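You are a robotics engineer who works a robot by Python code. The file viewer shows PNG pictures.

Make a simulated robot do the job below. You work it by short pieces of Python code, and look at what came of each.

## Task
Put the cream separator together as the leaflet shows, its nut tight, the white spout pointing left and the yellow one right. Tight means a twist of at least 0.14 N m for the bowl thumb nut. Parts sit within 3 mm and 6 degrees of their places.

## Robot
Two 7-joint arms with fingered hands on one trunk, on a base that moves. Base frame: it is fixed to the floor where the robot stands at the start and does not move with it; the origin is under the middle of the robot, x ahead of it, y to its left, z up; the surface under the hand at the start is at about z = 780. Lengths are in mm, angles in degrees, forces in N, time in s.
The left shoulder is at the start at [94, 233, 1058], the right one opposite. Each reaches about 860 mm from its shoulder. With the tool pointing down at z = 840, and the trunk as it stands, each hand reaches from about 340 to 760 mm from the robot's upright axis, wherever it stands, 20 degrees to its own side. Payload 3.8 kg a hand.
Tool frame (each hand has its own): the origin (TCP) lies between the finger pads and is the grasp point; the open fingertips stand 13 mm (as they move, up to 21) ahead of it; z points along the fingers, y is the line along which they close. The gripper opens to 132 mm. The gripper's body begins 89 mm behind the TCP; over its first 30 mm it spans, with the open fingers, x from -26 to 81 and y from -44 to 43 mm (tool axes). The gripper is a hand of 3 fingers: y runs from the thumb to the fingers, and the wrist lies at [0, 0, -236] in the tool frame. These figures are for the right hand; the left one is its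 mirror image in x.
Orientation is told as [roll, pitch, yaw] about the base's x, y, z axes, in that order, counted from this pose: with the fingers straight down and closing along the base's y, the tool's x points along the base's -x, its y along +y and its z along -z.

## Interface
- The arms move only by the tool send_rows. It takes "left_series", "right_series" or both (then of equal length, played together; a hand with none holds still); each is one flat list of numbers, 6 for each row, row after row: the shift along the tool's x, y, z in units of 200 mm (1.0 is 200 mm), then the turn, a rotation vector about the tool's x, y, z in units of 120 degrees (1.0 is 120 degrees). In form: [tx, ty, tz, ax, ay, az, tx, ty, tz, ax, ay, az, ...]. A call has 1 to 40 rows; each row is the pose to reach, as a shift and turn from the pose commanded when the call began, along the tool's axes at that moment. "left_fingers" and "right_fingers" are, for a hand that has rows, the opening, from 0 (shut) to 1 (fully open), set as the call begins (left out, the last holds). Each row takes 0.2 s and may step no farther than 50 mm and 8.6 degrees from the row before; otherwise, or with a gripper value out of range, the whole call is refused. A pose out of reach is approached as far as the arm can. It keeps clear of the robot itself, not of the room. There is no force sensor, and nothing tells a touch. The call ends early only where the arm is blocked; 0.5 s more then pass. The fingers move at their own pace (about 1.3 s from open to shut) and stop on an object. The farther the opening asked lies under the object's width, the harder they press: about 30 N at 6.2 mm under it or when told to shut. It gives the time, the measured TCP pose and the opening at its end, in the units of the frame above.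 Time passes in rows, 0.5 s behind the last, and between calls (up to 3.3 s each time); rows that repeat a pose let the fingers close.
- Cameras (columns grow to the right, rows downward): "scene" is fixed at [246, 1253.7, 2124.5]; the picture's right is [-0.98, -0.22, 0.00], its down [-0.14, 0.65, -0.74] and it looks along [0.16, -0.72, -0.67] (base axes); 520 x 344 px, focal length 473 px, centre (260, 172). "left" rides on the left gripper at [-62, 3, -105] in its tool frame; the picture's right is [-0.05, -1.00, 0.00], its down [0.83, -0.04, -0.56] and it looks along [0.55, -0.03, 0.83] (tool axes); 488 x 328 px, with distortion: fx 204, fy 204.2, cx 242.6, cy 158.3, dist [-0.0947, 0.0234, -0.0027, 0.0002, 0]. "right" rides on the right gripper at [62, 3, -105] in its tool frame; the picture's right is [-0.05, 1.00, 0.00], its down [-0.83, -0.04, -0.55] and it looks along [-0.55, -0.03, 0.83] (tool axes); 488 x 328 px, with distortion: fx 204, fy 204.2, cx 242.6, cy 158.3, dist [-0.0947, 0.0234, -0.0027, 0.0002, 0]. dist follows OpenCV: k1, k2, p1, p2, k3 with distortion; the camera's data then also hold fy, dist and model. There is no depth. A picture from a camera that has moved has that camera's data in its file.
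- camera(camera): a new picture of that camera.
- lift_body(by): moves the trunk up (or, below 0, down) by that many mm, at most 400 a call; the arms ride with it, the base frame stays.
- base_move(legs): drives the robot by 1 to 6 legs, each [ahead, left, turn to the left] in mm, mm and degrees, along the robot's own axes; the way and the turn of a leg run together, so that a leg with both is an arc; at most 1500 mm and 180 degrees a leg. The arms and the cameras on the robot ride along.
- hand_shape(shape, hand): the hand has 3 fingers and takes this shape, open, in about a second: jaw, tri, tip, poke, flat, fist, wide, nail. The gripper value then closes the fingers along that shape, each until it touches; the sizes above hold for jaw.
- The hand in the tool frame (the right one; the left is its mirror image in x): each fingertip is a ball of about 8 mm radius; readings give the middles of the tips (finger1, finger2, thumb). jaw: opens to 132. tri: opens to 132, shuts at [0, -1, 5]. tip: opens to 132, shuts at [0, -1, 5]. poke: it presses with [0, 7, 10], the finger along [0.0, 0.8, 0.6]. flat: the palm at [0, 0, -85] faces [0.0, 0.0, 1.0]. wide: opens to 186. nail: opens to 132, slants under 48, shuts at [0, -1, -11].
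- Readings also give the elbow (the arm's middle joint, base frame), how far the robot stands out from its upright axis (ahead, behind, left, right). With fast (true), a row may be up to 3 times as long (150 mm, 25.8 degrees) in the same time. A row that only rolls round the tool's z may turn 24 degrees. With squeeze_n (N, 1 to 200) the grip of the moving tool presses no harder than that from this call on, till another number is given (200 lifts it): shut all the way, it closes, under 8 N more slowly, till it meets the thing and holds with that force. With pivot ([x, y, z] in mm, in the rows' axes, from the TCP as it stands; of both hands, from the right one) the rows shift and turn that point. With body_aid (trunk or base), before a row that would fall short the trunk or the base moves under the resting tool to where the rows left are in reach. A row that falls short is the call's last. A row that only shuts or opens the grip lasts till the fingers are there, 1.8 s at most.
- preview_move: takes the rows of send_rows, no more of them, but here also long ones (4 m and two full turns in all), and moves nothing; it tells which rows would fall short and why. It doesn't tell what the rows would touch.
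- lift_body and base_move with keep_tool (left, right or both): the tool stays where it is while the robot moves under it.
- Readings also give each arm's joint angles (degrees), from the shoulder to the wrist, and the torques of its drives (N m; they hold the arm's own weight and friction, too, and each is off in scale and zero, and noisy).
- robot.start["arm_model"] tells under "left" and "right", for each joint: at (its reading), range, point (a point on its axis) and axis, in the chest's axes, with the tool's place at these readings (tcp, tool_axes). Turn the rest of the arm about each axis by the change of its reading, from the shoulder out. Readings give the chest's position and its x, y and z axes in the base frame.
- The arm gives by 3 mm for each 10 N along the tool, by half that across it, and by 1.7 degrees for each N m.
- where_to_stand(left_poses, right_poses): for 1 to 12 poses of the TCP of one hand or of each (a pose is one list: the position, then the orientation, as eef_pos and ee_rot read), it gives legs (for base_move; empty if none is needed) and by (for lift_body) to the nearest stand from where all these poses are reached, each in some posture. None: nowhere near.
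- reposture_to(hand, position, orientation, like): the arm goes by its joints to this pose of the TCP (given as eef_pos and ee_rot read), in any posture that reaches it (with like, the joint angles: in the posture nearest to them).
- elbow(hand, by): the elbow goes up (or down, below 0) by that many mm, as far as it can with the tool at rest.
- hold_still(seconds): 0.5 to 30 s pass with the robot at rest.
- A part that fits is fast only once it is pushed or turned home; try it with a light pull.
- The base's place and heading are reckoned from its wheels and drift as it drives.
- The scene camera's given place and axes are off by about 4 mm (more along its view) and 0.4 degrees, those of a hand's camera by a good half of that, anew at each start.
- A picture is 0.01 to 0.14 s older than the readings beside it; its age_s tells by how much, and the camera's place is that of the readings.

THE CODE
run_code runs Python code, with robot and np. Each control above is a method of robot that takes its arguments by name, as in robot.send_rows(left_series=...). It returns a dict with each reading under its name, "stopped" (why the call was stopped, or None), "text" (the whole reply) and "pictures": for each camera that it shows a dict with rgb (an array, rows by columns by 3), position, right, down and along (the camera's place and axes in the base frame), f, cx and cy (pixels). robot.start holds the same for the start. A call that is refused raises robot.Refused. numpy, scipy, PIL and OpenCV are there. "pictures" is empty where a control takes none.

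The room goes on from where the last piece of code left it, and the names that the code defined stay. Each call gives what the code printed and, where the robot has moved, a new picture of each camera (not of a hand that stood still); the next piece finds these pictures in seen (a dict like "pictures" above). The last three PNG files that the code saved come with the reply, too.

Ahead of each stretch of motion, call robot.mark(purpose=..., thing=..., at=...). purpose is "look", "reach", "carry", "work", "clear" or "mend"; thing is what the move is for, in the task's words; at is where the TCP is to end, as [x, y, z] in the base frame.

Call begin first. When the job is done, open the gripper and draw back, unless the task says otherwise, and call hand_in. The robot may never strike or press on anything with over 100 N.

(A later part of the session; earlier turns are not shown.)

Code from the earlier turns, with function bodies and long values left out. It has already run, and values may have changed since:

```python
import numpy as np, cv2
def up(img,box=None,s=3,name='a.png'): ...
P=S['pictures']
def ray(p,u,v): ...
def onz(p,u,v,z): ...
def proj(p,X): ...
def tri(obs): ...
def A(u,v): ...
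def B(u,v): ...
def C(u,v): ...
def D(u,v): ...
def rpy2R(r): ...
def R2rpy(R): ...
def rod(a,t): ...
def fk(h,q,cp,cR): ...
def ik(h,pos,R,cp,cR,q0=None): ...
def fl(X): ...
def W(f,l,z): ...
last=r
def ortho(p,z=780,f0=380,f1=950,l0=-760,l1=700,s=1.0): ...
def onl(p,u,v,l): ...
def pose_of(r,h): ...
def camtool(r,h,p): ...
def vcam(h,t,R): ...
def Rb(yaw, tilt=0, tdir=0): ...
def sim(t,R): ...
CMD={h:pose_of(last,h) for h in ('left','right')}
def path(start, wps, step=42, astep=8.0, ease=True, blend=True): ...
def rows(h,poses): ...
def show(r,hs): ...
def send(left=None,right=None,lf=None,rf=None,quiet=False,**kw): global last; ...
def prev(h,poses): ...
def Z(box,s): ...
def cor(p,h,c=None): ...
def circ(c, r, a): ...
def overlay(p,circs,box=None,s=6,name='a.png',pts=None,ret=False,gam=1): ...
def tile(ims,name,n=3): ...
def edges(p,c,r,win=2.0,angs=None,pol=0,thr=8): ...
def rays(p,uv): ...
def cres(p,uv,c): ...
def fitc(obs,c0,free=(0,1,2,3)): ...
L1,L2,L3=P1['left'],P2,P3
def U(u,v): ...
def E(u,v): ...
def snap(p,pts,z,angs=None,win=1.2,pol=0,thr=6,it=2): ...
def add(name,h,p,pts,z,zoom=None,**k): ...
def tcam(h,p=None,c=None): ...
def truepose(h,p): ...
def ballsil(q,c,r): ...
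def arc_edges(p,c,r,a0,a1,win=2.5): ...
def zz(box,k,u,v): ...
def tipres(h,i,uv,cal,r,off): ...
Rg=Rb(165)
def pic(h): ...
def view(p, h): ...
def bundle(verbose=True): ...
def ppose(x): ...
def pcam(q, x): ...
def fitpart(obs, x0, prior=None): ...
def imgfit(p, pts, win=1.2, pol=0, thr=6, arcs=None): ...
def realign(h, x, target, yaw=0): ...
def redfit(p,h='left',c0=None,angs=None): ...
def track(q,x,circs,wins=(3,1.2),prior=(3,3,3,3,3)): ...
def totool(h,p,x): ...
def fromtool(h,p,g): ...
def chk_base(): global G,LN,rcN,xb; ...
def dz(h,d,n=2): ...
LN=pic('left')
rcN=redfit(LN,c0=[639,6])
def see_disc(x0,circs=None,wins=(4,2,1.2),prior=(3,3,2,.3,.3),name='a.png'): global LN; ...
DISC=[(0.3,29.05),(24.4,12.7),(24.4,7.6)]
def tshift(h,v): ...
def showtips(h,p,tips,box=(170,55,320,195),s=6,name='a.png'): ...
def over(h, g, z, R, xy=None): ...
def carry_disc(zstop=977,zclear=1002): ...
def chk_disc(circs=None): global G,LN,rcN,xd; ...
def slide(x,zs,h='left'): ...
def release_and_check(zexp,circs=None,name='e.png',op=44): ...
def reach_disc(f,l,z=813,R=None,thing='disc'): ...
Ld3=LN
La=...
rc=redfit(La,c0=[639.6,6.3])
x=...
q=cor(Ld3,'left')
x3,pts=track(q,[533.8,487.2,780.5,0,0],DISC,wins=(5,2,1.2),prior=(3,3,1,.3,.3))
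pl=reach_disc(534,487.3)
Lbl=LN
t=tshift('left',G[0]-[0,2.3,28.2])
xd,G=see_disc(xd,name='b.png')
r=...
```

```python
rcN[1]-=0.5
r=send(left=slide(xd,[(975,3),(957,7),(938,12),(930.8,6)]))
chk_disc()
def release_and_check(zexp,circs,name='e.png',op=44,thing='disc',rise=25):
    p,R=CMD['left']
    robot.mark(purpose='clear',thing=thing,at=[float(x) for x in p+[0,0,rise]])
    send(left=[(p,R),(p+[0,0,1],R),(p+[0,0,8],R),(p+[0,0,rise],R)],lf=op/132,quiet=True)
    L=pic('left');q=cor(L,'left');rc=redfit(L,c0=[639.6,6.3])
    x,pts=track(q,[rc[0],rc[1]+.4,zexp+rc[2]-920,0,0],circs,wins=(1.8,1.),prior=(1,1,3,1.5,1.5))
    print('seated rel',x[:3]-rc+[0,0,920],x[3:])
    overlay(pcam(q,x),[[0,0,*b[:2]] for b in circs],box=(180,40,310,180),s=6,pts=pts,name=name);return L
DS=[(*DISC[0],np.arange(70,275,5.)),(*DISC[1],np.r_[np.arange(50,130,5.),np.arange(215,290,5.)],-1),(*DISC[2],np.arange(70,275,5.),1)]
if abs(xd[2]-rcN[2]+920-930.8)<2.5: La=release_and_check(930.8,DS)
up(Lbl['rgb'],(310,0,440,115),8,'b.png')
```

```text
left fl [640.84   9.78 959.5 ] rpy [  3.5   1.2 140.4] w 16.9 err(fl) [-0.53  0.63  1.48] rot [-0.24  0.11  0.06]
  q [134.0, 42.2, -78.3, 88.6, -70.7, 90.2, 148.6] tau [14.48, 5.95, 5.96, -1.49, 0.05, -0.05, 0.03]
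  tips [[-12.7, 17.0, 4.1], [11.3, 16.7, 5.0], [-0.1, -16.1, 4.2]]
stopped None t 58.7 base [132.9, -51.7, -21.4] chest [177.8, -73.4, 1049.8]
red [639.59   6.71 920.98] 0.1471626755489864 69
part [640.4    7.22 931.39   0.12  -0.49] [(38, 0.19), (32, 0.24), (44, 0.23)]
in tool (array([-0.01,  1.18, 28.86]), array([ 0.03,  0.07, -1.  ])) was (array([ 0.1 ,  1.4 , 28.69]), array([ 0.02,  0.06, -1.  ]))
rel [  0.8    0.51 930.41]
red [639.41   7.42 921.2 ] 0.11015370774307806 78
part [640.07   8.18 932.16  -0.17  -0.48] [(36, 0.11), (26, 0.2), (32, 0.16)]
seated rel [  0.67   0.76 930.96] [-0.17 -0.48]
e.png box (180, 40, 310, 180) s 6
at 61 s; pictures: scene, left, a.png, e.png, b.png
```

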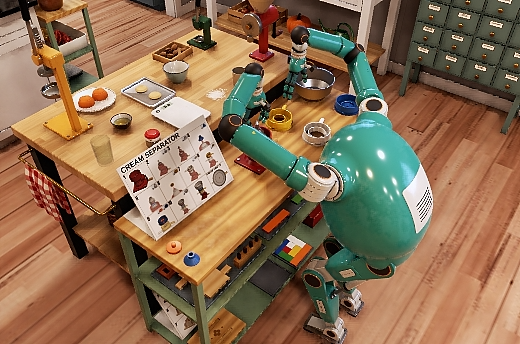

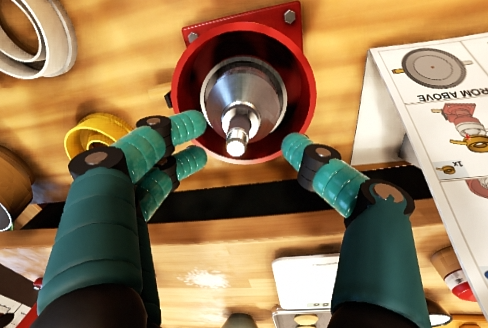

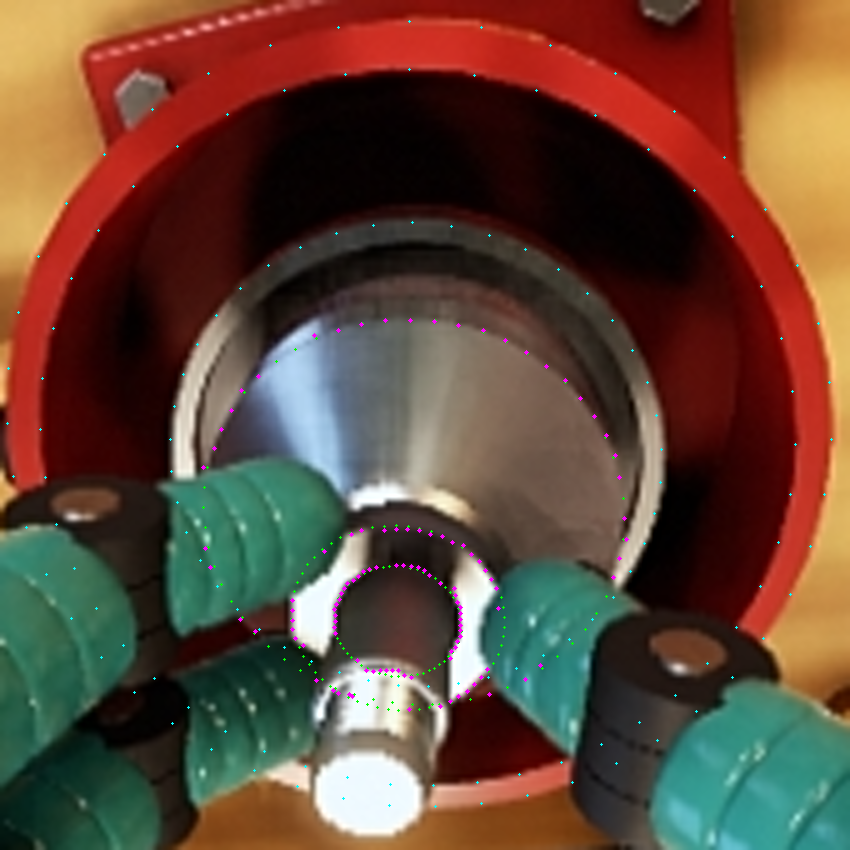

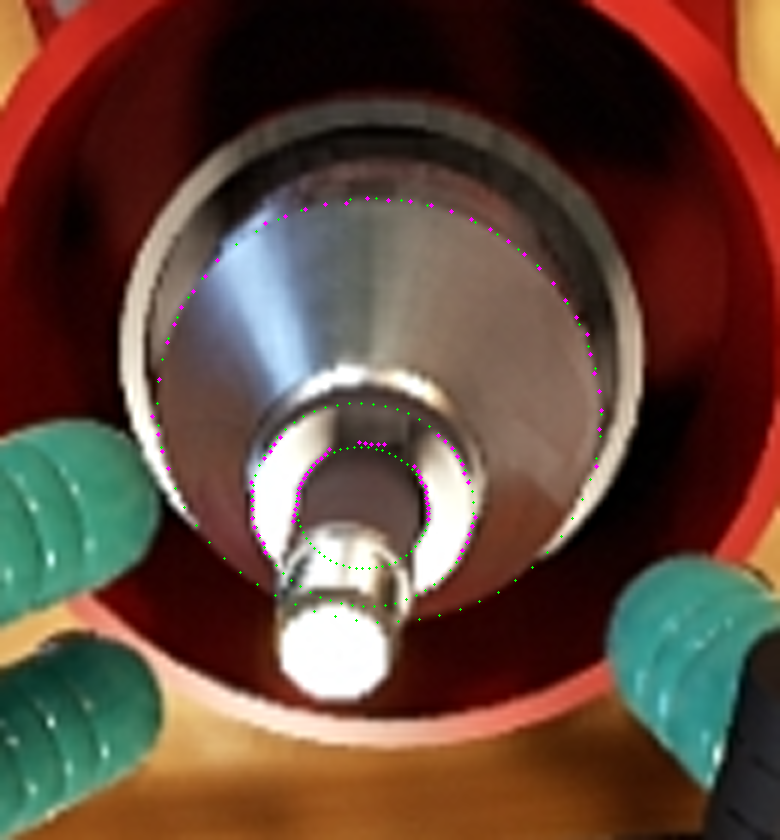

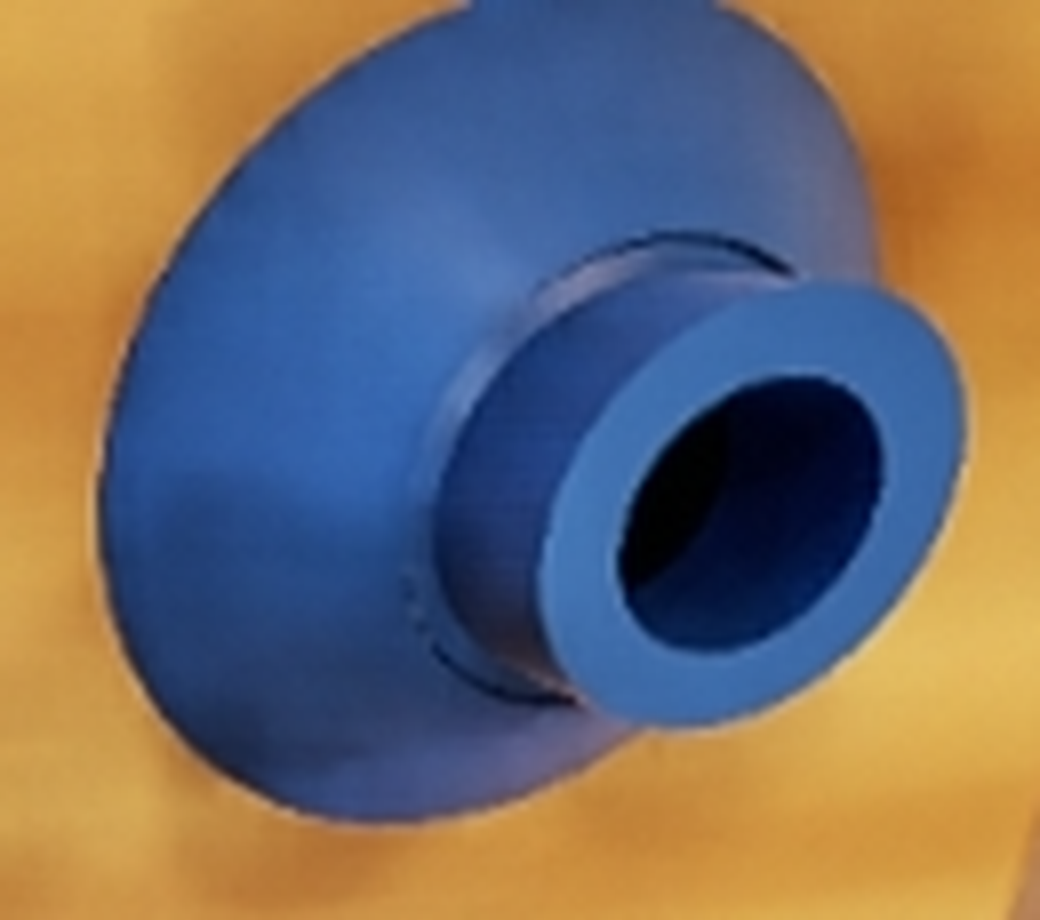

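```python
zb2=Z((310,0),8);q=cor(Lbl,'left')
uv,cb,e=snap(q,[zb2(*a) for a in [(300,100),(97,500),(380,825),(850,150),(600,760)]],781.1);print(cb,e)
uo=imgfit(Lbl,[zb2(*a) for a in [(540,570),(660,365),(850,280),(966,420),(850,650),(680,728)]])
ui=imgfit(Lbl,[zb2(*a) for a in [(617,560),(690,425),(810,375),(885,470),(810,610),(710,653)]])
co,e=fitc([(q,uo)],[cb[0],cb[1],815,12],(2,3));ci,e2=fitc([(q,ui)],[cb[0],cb[1],815,7.6],(2,3));print(co,e,ci,e2)
hb=(co[2]+ci[2])/2-780.8
BLUE=[(0.3,cb[3]),(hb,co[3]),(hb,ci[3])];print(BLUE)
pl=reach_disc(cb[0]-.6,cb[1]-.6,z=780+hb-6+4.5+0,thing='blue disc')
print(prev('left',pl))
r=send(left=pl)
xd,G=see_disc([cb[0],cb[1],781,0,0],BLUE)
```

```text
[504.74 572.84 781.1   29.11] 0.1517853875499542
[504.74 572.84 811.76  12.46] 0.14558712502846702 [504.74 572.84 811.81   7.74] 0.11596520517168676
[(0.3, np.float64(29.11344372717697)), (np.float64(30.98800666644297), np.float64(12.464989804720847)), (np.float64(30.98800666644297), np.float64(7.735700638803391))]
every row is in reach
left fingertips at the last pose, as now bent (base frame): [[669.0, 295.0, 804.0], [688.0, 280.0, 804.0], [717.0, 334.0, 805.0]]
left fl [504.29 574.71 807.2 ] rpy [  0.1   0.1 140.3] w 43.5 err(fl) [-0.37  0.53 -2.29] rot [-0.14 -0.01 -0.  ]
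  q [103.2, 118.9, -93.7, 103.7, -75.3, 69.4, 77.0] tau [3.6, 6.41, 6.15, -1.86, 0.2, -0.02, -0.04]
  tips [[-12.1, 29.4, 4.9], [11.9, 30.1, 4.9], [-0.1, -31.5, 3.7]]
stopped None t 65.0 base [132.9, -51.7, -21.4] chest [179.0, -71.8, 1048.0]
part [504.08 571.98 780.41   0.03  -0.06] [(49, 0.1), (59, 0.11), (60, 0.1)]
in tool (array([-0.61,  3.54, 26.8 ]), array([ 0.,  0., -1.]))
a.png box (170, 55, 320, 195) s 6
at 65 s; pictures: scene, left, a.png
```

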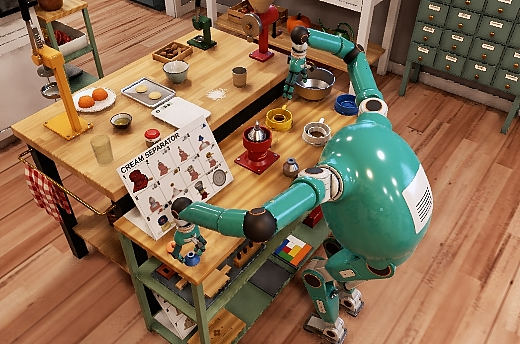

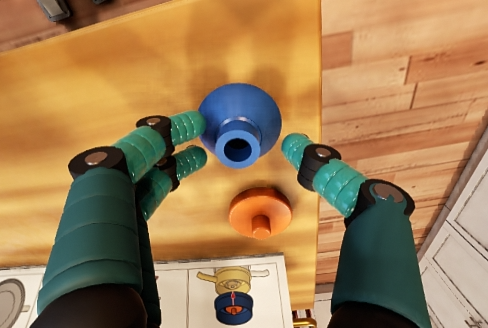

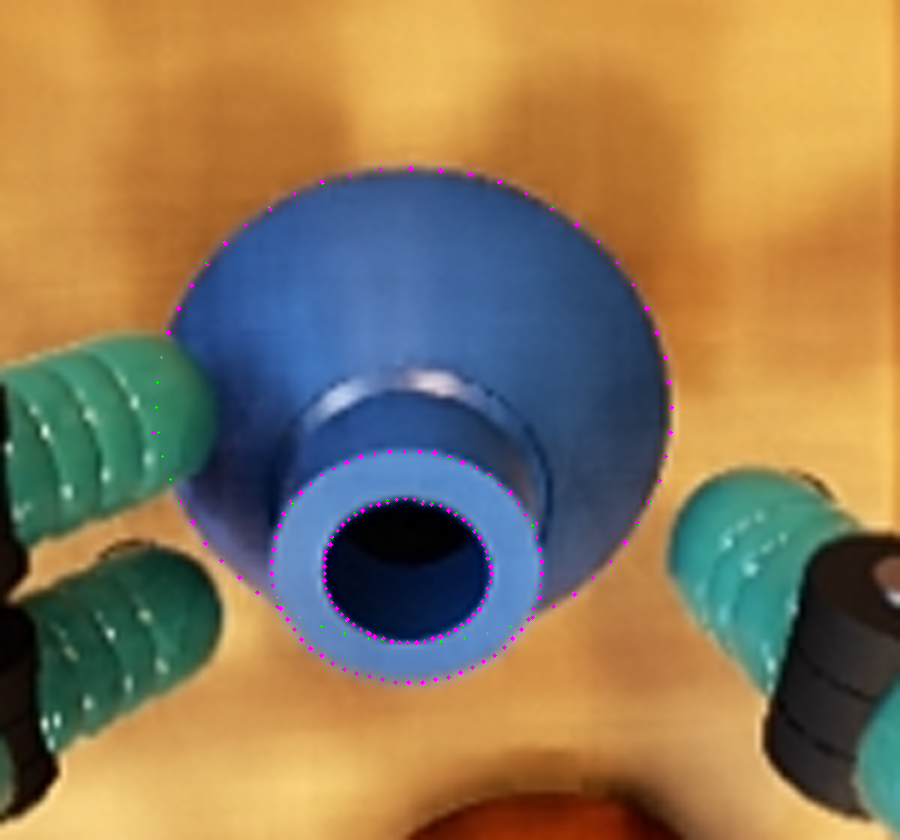

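```python
Lfl=LN
t=tshift('left',G[0]-[0,2.0,30.3])
r=send(left=[t,t,t],lf=0,squeeze_n=12)
xd,G=see_disc(xd,BLUE,name='b.png')
if 14<r['left_gripper_width']<24 and abs(G[0][2]-30.3)<2:
    robot.mark(purpose='carry',thing='blue disc',at=[float(x) for x in over('left',G,940,Rg)])
    r=carry_disc(zstop=979)
    chk_disc(BLUE)
```

```text
left fl [503.15 572.64 811.6 ] rpy [  0.1   0.1 140.4] w 18.8 err(fl) [-0.53 -0.2  -1.39] rot [-0.14 -0.01  0.1 ]
  q [108.7, 119.3, -97.8, 104.1, -76.2, 70.9, 77.5] tau [3.47, 4.83, 6.62, -1.59, 0.14, 0.03, -0.01]
  tips [[-11.9, 18.1, 4.5], [12.0, 18.5, 4.5], [0.3, -19.0, 3.8]]
stopped None t 66.0 base [132.9, -51.8, -21.4] chest [178.9, -71.8, 1048.5]
part [502.8  571.59 779.82   0.06  -0.03] [(43, 0.19), (60, 0.12), (60, 0.11)]
in tool (array([-0.01,  1.68, 30.94]), array([ 0.,  0., -1.]))
b.png box (170, 55, 320, 195) s 6
low near post [1002, 1004, 1004]
left fl [ 639.32    8.31 1010.3 ] rpy [  0.1   0.1 140.4] w 17.6 err(fl) [-0.72 -0.01  0.36] rot [-0.14 -0.01  0.1 ]
  q [140.1, 39.5, -77.8, 81.3, -67.2, 97.8, 146.5] tau [15.58, 6.38, 6.48, -1.86, 0.06, -0.06, 0.01]
  tips [[-12.1, 16.8, 4.8], [12.8, 16.9, 4.9], [0.7, -16.5, 3.8]]
stopped None t 70.7 base [132.9, -51.8, -21.4] chest [179.1, -71.8, 1047.8]
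red [638.77   6.65 919.62] 0.13661671620249 71
part [638.93   7.34 978.89   0.17  -1.43] [(44, 0.09), (55, 0.2), (60, 0.18)]
in tool (array([-0.16,  1.44, 30.38]), array([ 0.01,  0.03, -1.  ])) was (array([-0.01,  1.68, 30.94]), array([ 0.,  0., -1.]))
rel [  0.16   0.7  979.28]
at 71 s; pictures: scene, left, b.png, a.png
```

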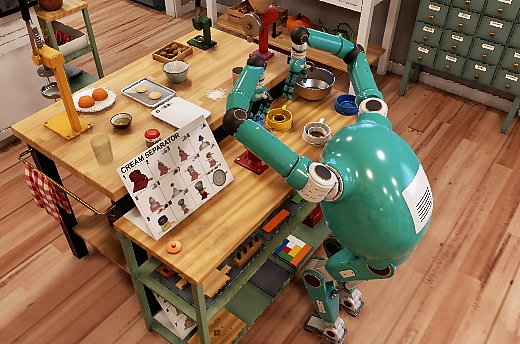

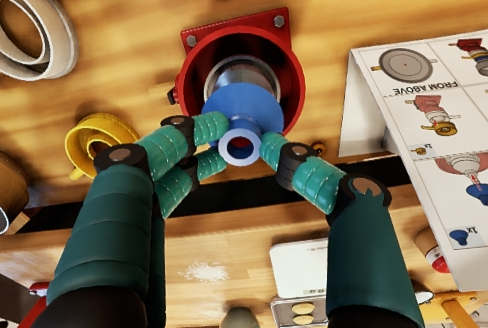

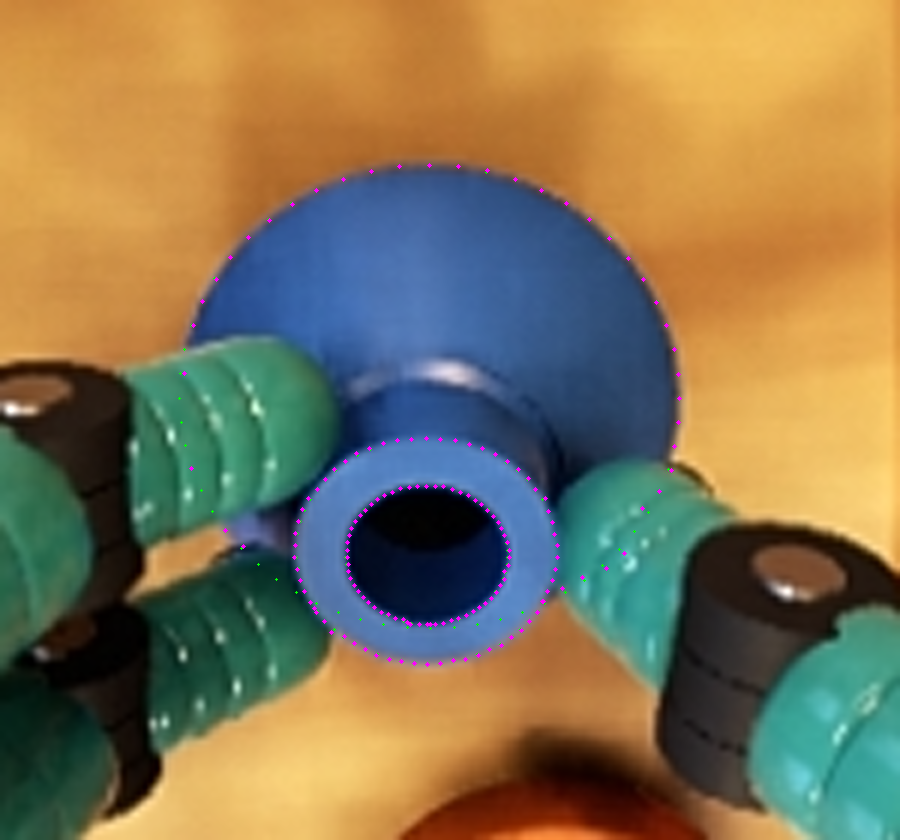

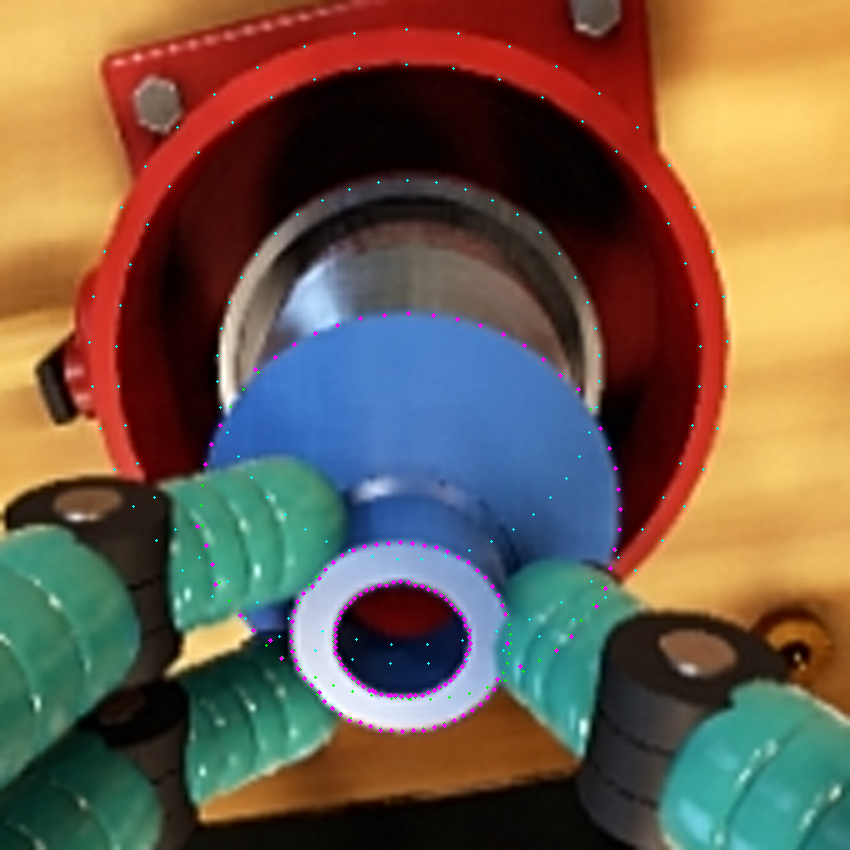

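```python
rcN[1]-=0.3;rcN[0]-=.3
r=send(left=slide(xd,[(976,4),(958,7),(946,10),(940.2,6)]))
chk_disc(BLUE)
if abs(xd[2]-rcN[2]+920-940.2)<2.5: La=release_and_check(940.2,[(*b,np.arange(70,275,5.)) for b in BLUE],thing='blue disc')
ims=[cv2.resize(P['left']['rgb'][45:110,400:488],None,fx=9,fy=9,interpolation=cv2.INTER_CUBIC),cv2.resize(L1['rgb'][95:160,290:378],None,fx=9,fy=9,interpolation=cv2.INTER_CUBIC)]
tile(ims,'b.png',2)
```

```text
left fl [637.44   9.54 970.3 ] rpy [  1.1   0.6 140.3] w 17.6 err(fl) [-2.05  1.44 -0.72] rot [ 0.14 -0.2  -0.  ]
  q [136.4, 41.0, -78.7, 86.7, -69.7, 93.0, 148.5] tau [15.75, 6.1, 6.47, -1.9, 0.15, 0.04, -0.02]
  tips [[-12.1, 16.8, 4.8], [12.8, 16.9, 4.9], [0.7, -16.5, 3.8]]
stopped None t 72.4 base [132.9, -51.8, -21.4] chest [179.0, -71.9, 1047.8]
red [639.06   7.53 919.93] 0.11749631099604108 71
part [637.9    8.84 940.93  -0.7   -0.53] [(43, 0.19), (44, 0.13), (45, 0.13)]
in tool (array([-0.14,  1.33, 29.93]), array([ 0.  ,  0.03, -1.  ])) was (array([-0.16,  1.44, 30.38]), array([ 0.01,  0.03, -1.  ]))
rel [ -1.16   1.31 941.01]
red [639.19   6.66 920.17] 0.12067297197776107 77
part [638.79   7.81 939.87  -0.32  -0.04] [(35, 0.16), (39, 0.17), (40, 0.09)]
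seated rel [ -0.4    1.16 939.69] [-0.32 -0.04]
e.png box (180, 40, 310, 180) s 6
at 74 s; pictures: scene, left, a.png, e.png, b.png
```

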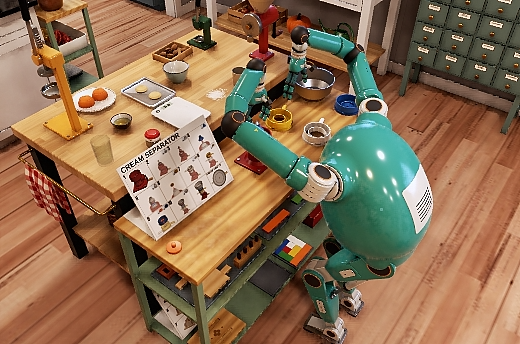

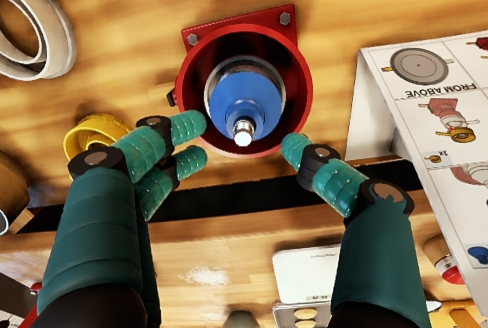

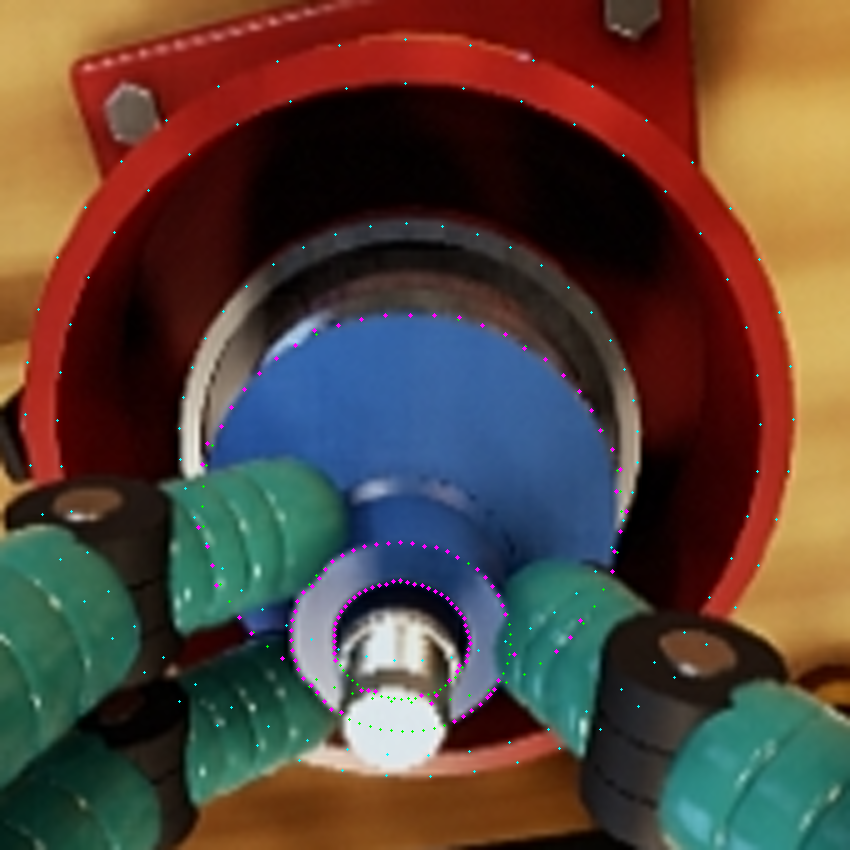

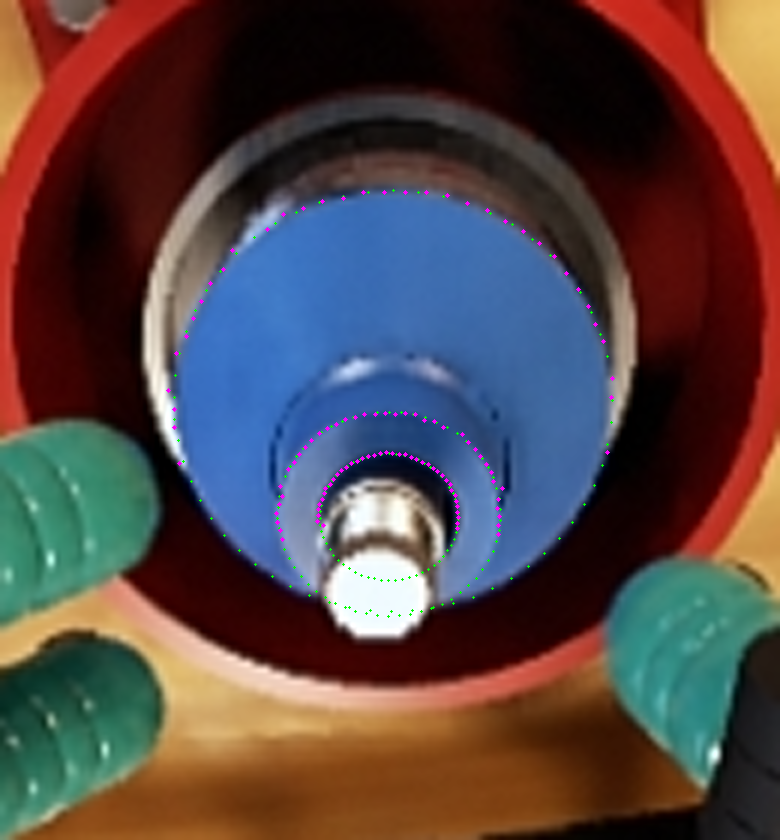

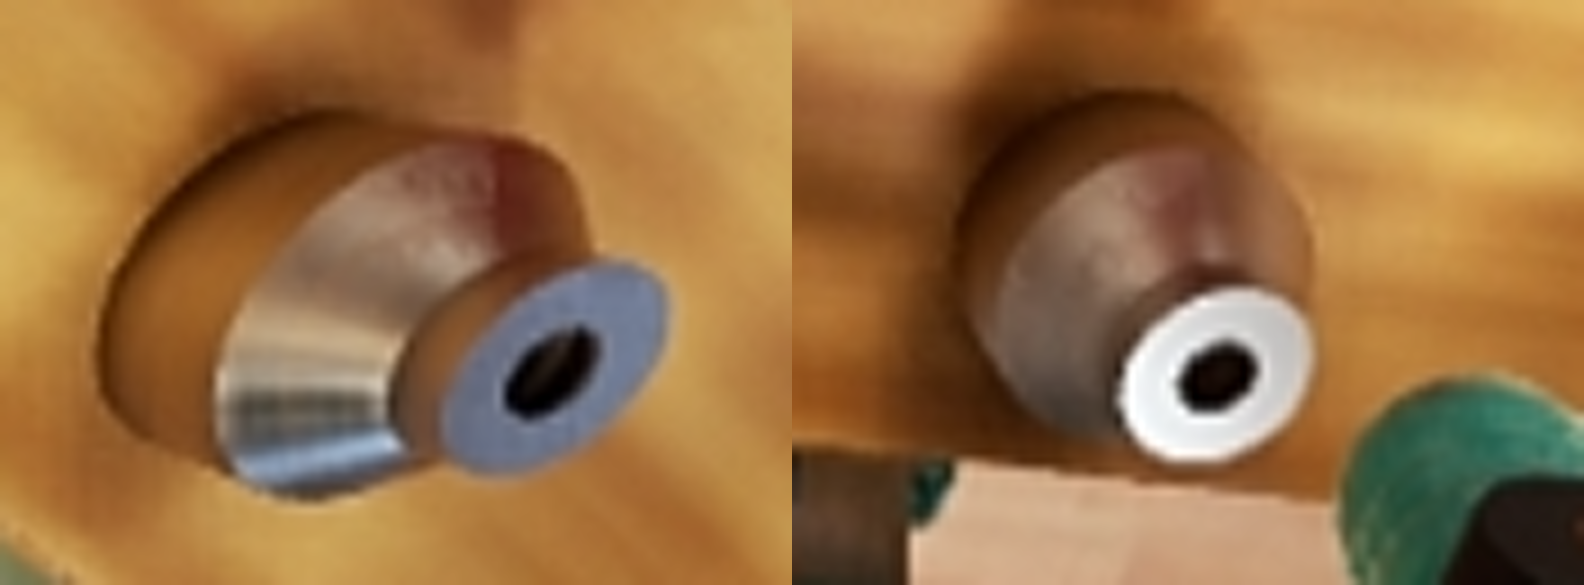

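```python
zh=Z((400,45),9);zh2=lambda u,v:(290+(u-792)/9-.5,95+v/9-.5)
q=cor(P['left'],'left')
uv,cb,e=snap(q,[zh(*a) for a in [(340,110),(200,170),(97,350),(140,432)]],780.3,angs=np.arange(0,170,5.),pol=1);print(cb,e)
res={}
for n,pts,arcs in [('sh',[(216,390),(290,235),(460,135),(580,200),(310,500),(235,470)],[(90,350)]),('top',[(442,420),(500,315),(610,258),(672,315),(610,430),(505,477)],None),('hole',[(503,395),(530,350),(580,326),(602,350),(575,400),(530,420)],None),('nb',[(388,400),(410,330),(460,283),(530,255),(405,445),(600,270)],[(160,270)])]:
    u=imgfit(P['left'],[zh(*a) for a in pts],arcs=arcs);c,e=fitc([(q,u)],[cb[0],cb[1],830,15],(2,3));res[n]=c;print(n,c,e)
overlay(q,[cb]+list(res.values()),box=(400,45,488,110),s=9)
q=view(L1,'left')
u=imgfit(L1,[zh2(*a) for a in [(1120,400),(1160,322),(1240,285),(1313,345),(1265,430),(1180,463)]]);c,e=fitc([(q,u)],res['top'],(0,1,3));print(c,e);hoodxy=c[:2]
overlay(q,[[*hoodxy,*k[2:]] for k in [cb]+list(res.values())],box=(290,95,378,160),s=9,name='b.png')
for yaw in (90,120,165):
    q0=list(last['left_joint angles']);print(yaw,ik('left',W(*hoodxy,820),Rb(yaw),np.array(last['chest position']),np.array(last['chest axes']).T,q0))
```

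```text
[479.73 -14.3  780.3   33.91] 0.06085773539681039
sh [479.73 -14.3  812.61  33.08] 0.12236907406213957
top [479.73 -14.3  845.72  18.04] 0.12779072302166072
hole [479.73 -14.3  845.57   7.43] 0.14440099961350483
nb [479.73 -14.3  832.51  17.08] 0.10653991552040683
a.png box (400, 45, 488, 110) s 9
[478.6  -14.46 845.72  18.22] 0.09133676621222797
b.png box (290, 95, 378, 160) s 9
90 (array([124.31,  34.57, -82.21, 120.16, -85.63,  81.27, 109.15]), np.float64(0.00012334105312847483))
120 (array([125.02,  34.66, -82.92, 120.16, -85.28,  80.5 , 139.08]), np.float64(0.0001216511059358452))
165 (array([ 159.13,   28.3 , -116.96,  119.75,  -61.61,   43.82,  172.  ]), np.float64(0.0007539642204669967))
at 74 s; pictures: a.png, b.png
```

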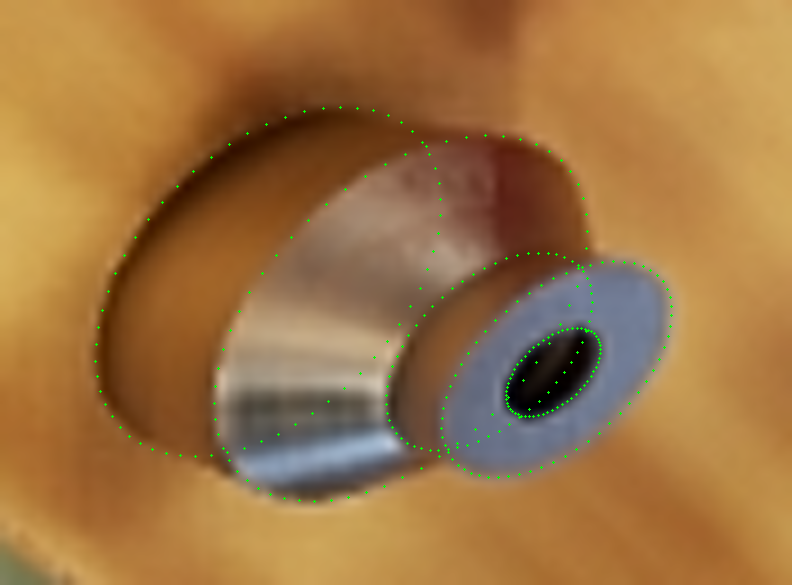

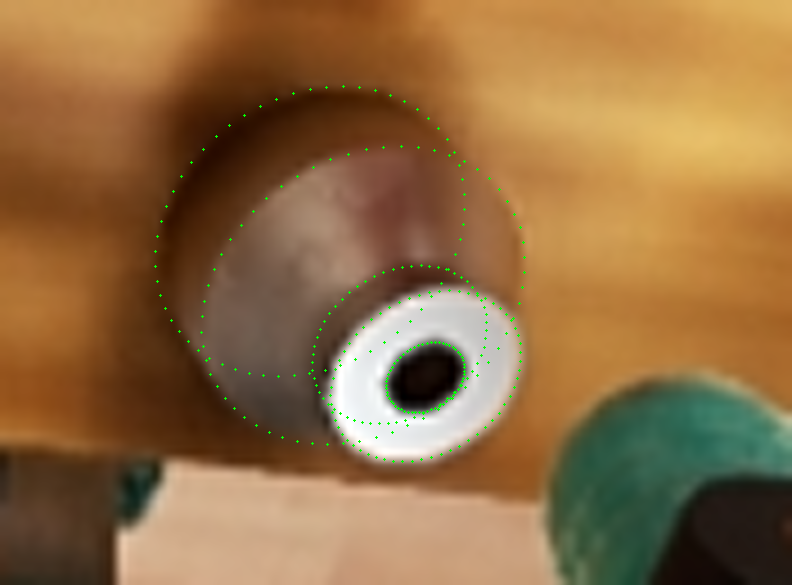

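```python
HOOD=[(32.4,33.1),(65.4,18.1),(65.4,7.45)]
Rh=Rb(120)
tg=W(479,-14.2,845.5)-Rh@np.array([0,1.5,0])
pl=path(CMD['left'],[(W(636,7,1020),Rb(160),24),(W(570,-2,1012),Rb(148)),(W(490,-13,935),Rb(126)),(tg+[0,0,35],Rh),(tg,Rh,18)])
print(prev('left',pl))
robot.mark(purpose='reach',thing='bowl hood',at=[float(x) for x in tg])
r=send(left=pl,lf=56/132)
xd,G=see_disc([479,-14.2,780.5,0,0],HOOD)
```

```text
every row is in reach
left fingertips at the last pose, as now bent (base frame): [[399.0, -204.0, 841.0], [401.0, -228.0, 841.0], [461.0, -210.0, 842.0]]
left fl [479.42 -14.49 846.6 ] rpy [ 0.1  0.1 95.3] w 55.5 err(fl) [-0.88 -1.04  1.1 ] rot [-0.11  0.09 -0.  ]
  q [126.6, 35.8, -80.3, 120.2, -82.2, 82.2, 138.4] tau [13.8, 5.57, 6.73, -0.68, 0.18, -0.02, 0.05]
  tips [[-12.0, 34.7, 4.9], [11.5, 36.0, 4.2], [0.1, -37.4, 4.1]]
stopped None t 76.8 base [132.9, -51.8, -21.4] chest [178.2, -72.1, 1050.2]
part [480.72 -16.05 781.75   0.17  -0.02] [(42, 0.18), (59, 0.1), (60, 0.49)]
in tool (array([ 0.27,  0.25, 64.69]), array([ 0.01, -0.  , -1.  ]))
a.png box (170, 55, 320, 195) s 6
at 77 s; pictures: scene, left, a.png
```

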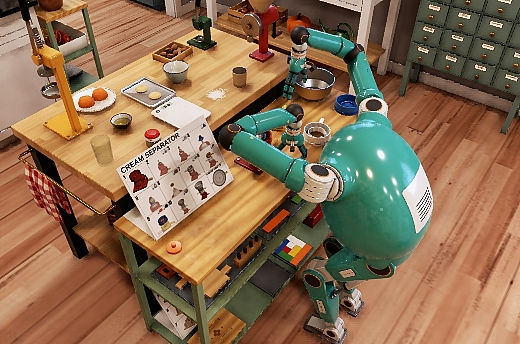

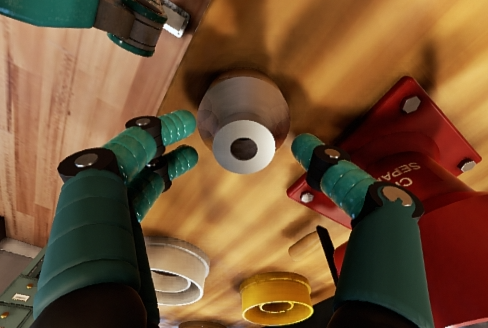

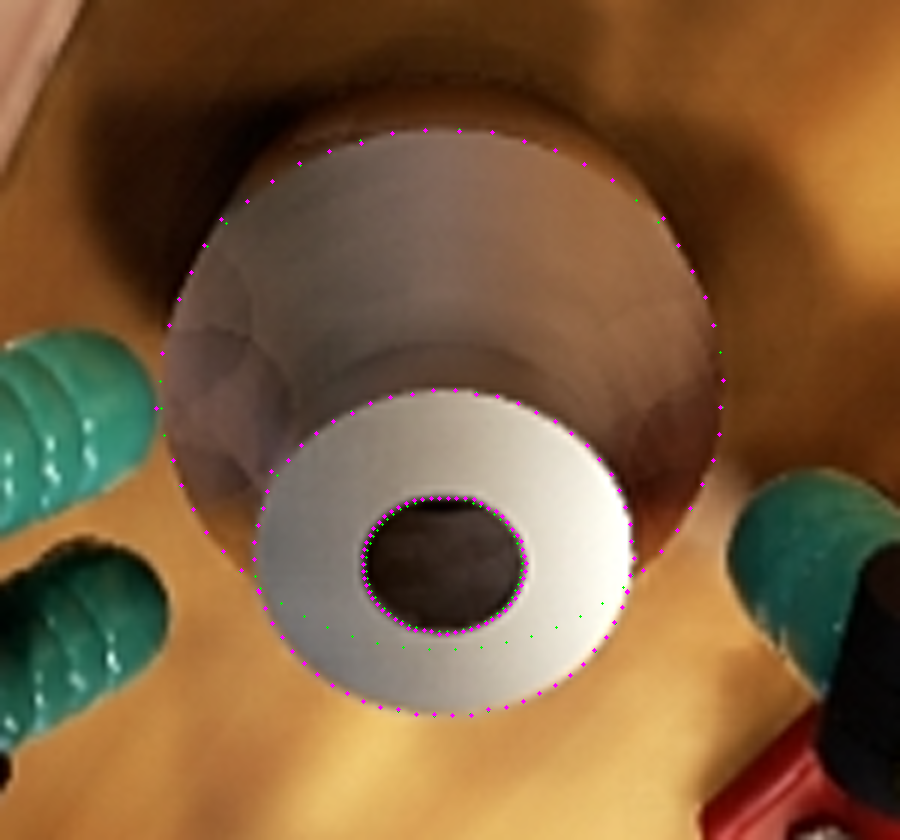

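```python
HOOD=[(32.4,33.1),(65.4,18.1),(65.4,7.72)]
t=tshift('left',G[0]-[0,1.3,64.4])
r=send(left=[t,t,t],lf=0,squeeze_n=18)
xd,G=see_disc(xd,HOOD,name='b.png')
if 26<r['left_gripper_width']<36:
    robot.mark(purpose='carry',thing='bowl hood',at=[float(x) for x in over('left',G,910,Rh)])
    p0=CMD['left'][0];top=over('left',G,1002,Rh);end=over('left',G,972,Rh);d=top-p0;d[2]=0
    pl=path(CMD['left'],[(p0+[0,0,35],Rh,20),(p0+d*.1+[0,0,150],Rh),(top-d*.55,Rh),(top-d*.06+[0,0,3],Rh,32),(top-[0,0,4],Rh,15),(end,Rh,15)],step=38)
    print([(fl(q[0])-[0,0,64.4]).round().tolist() for q in pl]);print(prev('left',pl))
```

```text
left fl [481.47 -14.65 846.6 ] rpy [ 0.   0.2 95.5] w 30.4 err(fl) [ 0.13 -1.49  1.39] rot [-0.2  -0.02  0.2 ]
  q [126.5, 35.9, -80.3, 120.1, -82.3, 82.3, 138.2] tau [13.48, 5.62, 6.47, -0.84, 0.16, 0.0, 0.02]
  tips [[-12.5, 23.6, 4.7], [12.4, 23.8, 5.6], [0.2, -24.7, 4.0]]
stopped None t 77.9 base [132.9, -51.8, -21.4] chest [178.2, -72.0, 1050.2]
part [479.34 -14.52 780.52   0.24  -0.15] [(36, 0.2), (59, 0.11), (60, 0.1)]
in tool (array([ 0.01,  1.19, 65.02]), array([ 0.01, -0.  , -1.  ]))
b.png box (170, 55, 320, 195) s 6
[[481.0, -13.0, 792.0], [482.0, -13.0, 813.0], [485.0, -13.0, 841.0], [490.0, -12.0, 876.0], [495.0, -11.0, 911.0], [508.0, -10.0, 942.0], [528.0, -7.0, 971.0], [551.0, -4.0, 994.0], [578.0, -1.0, 1004.0], [608.0, 3.0, 1005.0], [630.0, 6.0, 1002.0], [639.0, 7.0, 993.0], [641.0, 7.0, 980.0], [641.0, 7.0, 973.0]]
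every row is in reach
left fingertips at the last pose, as now bent (base frame): [[560.0, -251.0, 1033.0], [562.0, -275.0, 1033.0], [609.0, -259.0, 1034.0]]
at 78 s; pictures: scene, left, b.png
```

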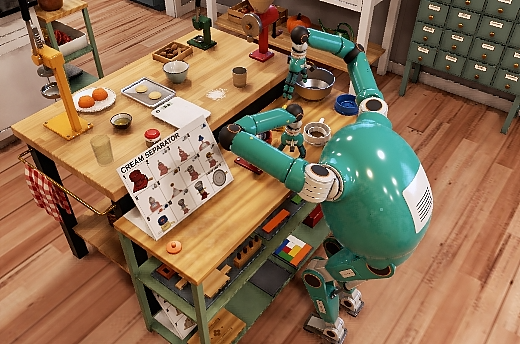

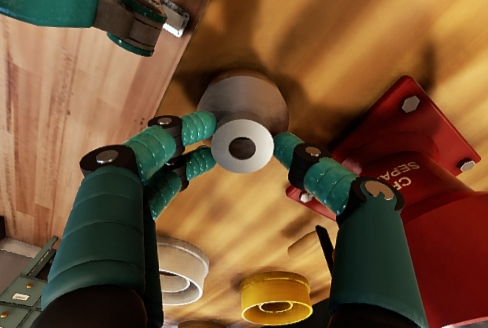

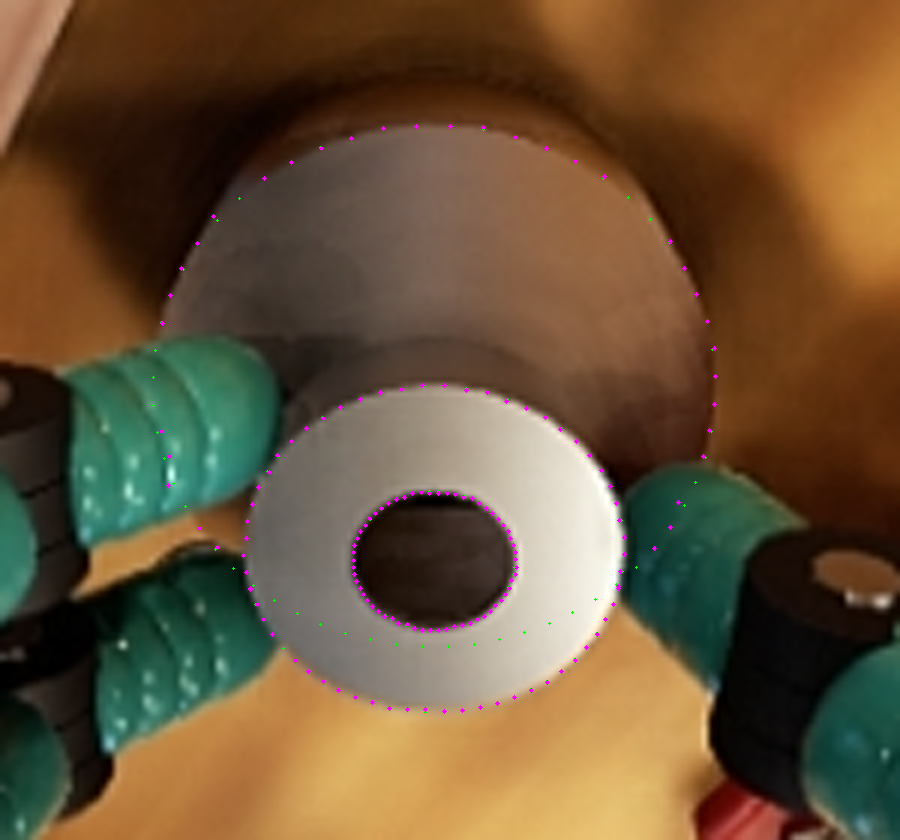

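```python
Lh=LN
r=send(left=pl)
chk_disc(HOOD)
```

```text
left fl [ 640.83    6.7  1037.6 ] rpy [ 0.   0.2 95.5] w 28.1 err(fl) [ 0.21 -0.61  0.58] rot [-0.2  -0.02  0.2 ]
  q [140.8, 38.2, -74.0, 77.4, -67.8, 102.5, 100.7] tau [15.83, 6.71, 6.36, -1.79, 0.16, -0.03, 0.06]
  tips [[-12.3, 21.7, 4.3], [11.3, 22.1, 5.3], [-0.1, -21.3, 4.0]]
stopped None t 81.1 base [132.9, -51.7, -21.4] chest [178.6, -72.4, 1047.2]
red [639.63   5.85 920.88] 0.07791601589228135 67
part [641.45   6.51 975.07  -0.83  -0.87] [(38, 0.19), (50, 0.08), (58, 0.1)]
in tool (array([-0.04,  0.64, 64.49]), array([ 0.01,  0.02, -1.  ])) was (array([ 0.01,  1.19, 65.02]), array([ 0.01, -0.  , -1.  ]))
rel [  1.83   0.66 974.19]
at 81 s; pictures: scene, left, a.png
```

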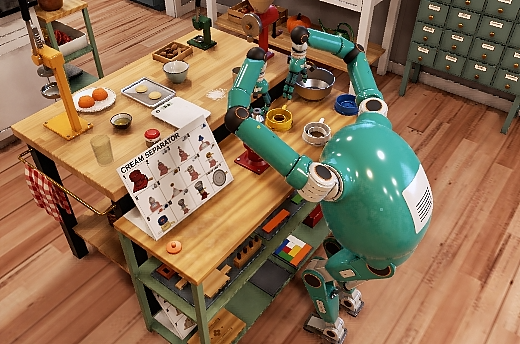

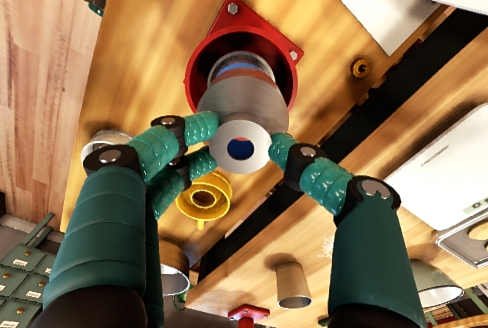

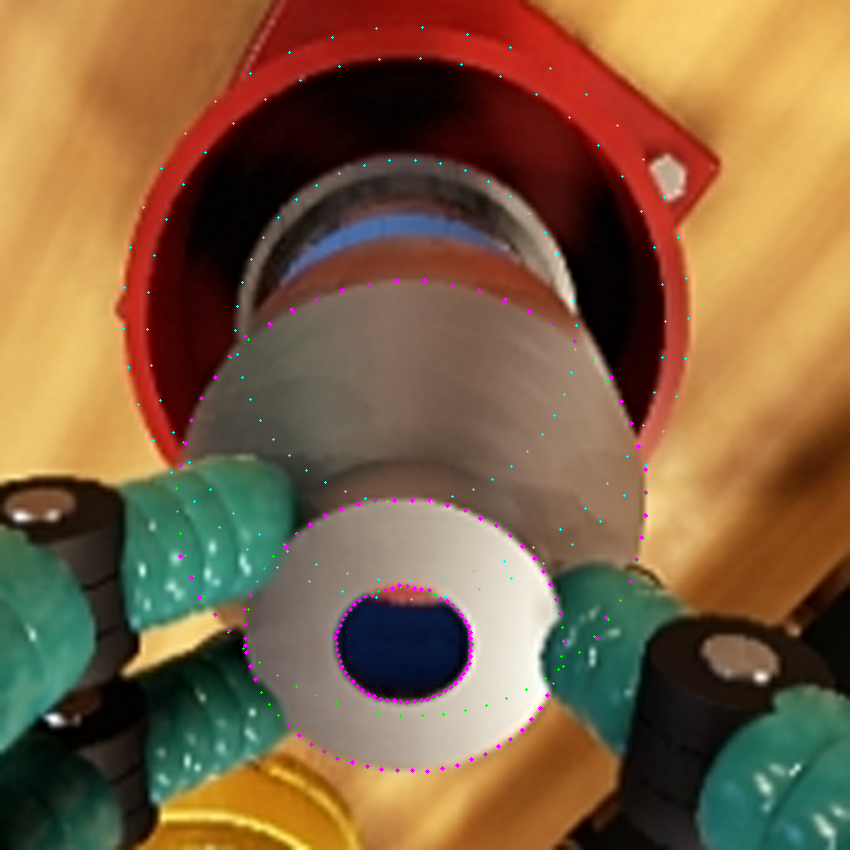

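```python
rcN[0]-=.3;rcN[1]+=.2
r=send(left=slide(xd,[(968,7),(948,12),(930,8)]))
chk_disc(HOOD)
```

```text
left fl [639.59   8.44 992.7 ] rpy [ 1.4  0.4 95.4] w 28.1 err(fl) [0.2  0.64 0.33] rot [-0.08  0.24  0.09]
  q [136.1, 39.5, -75.0, 83.0, -69.6, 97.8, 102.8] tau [16.4, 6.54, 6.72, -1.69, 0.18, -0.02, 0.03]
  tips [[-12.3, 21.7, 4.3], [11.3, 22.1, 5.3], [-0.1, -21.3, 4.0]]
stopped None t 82.4 base [132.9, -51.8, -21.4] chest [178.6, -72.4, 1047.2]
red [640.22   5.91 919.2 ] 0.1508822890743281 71
part [638.62   6.55 926.31  -0.13   0.07] [(33, 0.15), (50, 0.08), (60, 0.1)]
in tool (array([ 0.29,  0.51, 64.49]), array([ 0.  ,  0.02, -1.  ])) was (array([-0.04,  0.64, 64.49]), array([ 0.01,  0.02, -1.  ]))
rel [ -1.6    0.65 927.11]
at 82 s; pictures: scene, left, a.png
```

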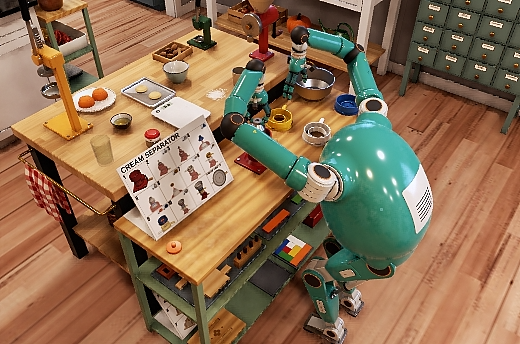

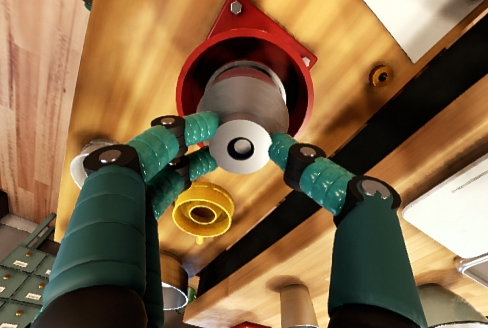

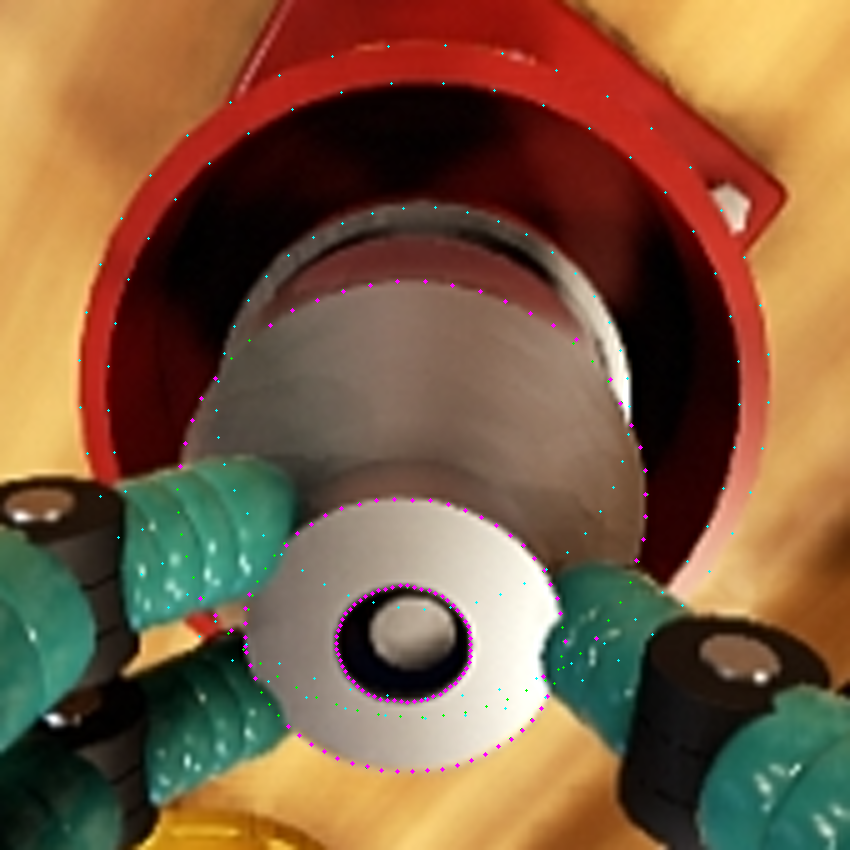

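```python
rcN[0]-=.5;rcN[1]+=.4;rcN[2]=920-2*(920-rcN[2])
r=send(left=slide(xd,[(924,3),(909.5,5)]))
chk_disc(HOOD)
```

```text
left fl [639.26   7.95 975.8 ] rpy [ 1.4  0.4 95.4] w 28.1 err(fl) [-1.37  0.48  1.04] rot [-0.19  0.15  0.1 ]
  q [134.7, 39.4, -75.6, 84.2, -70.7, 96.3, 103.2] tau [16.45, 5.44, 6.69, -1.54, 0.22, -0.06, 0.01]
  tips [[-12.3, 21.7, 4.3], [11.3, 22.1, 5.3], [-0.1, -21.3, 4.0]]
stopped None t 83.7 base [132.9, -51.7, -21.4] chest [178.7, -72.4, 1047.2]
red [640.37   5.95 920.27] 0.08946930836917957 67
part [639.25   5.86 910.92   0.21   0.05] [(38, 0.25), (49, 0.13), (31, 0.22)]
in tool (array([-0.  ,  0.67, 64.44]), array([ 0.01,  0.02, -1.  ])) was (array([ 0.29,  0.51, 64.49]), array([ 0.  ,  0.02, -1.  ]))
rel [ -1.12  -0.09 910.65]
at 84 s; pictures: scene, left, a.png
```

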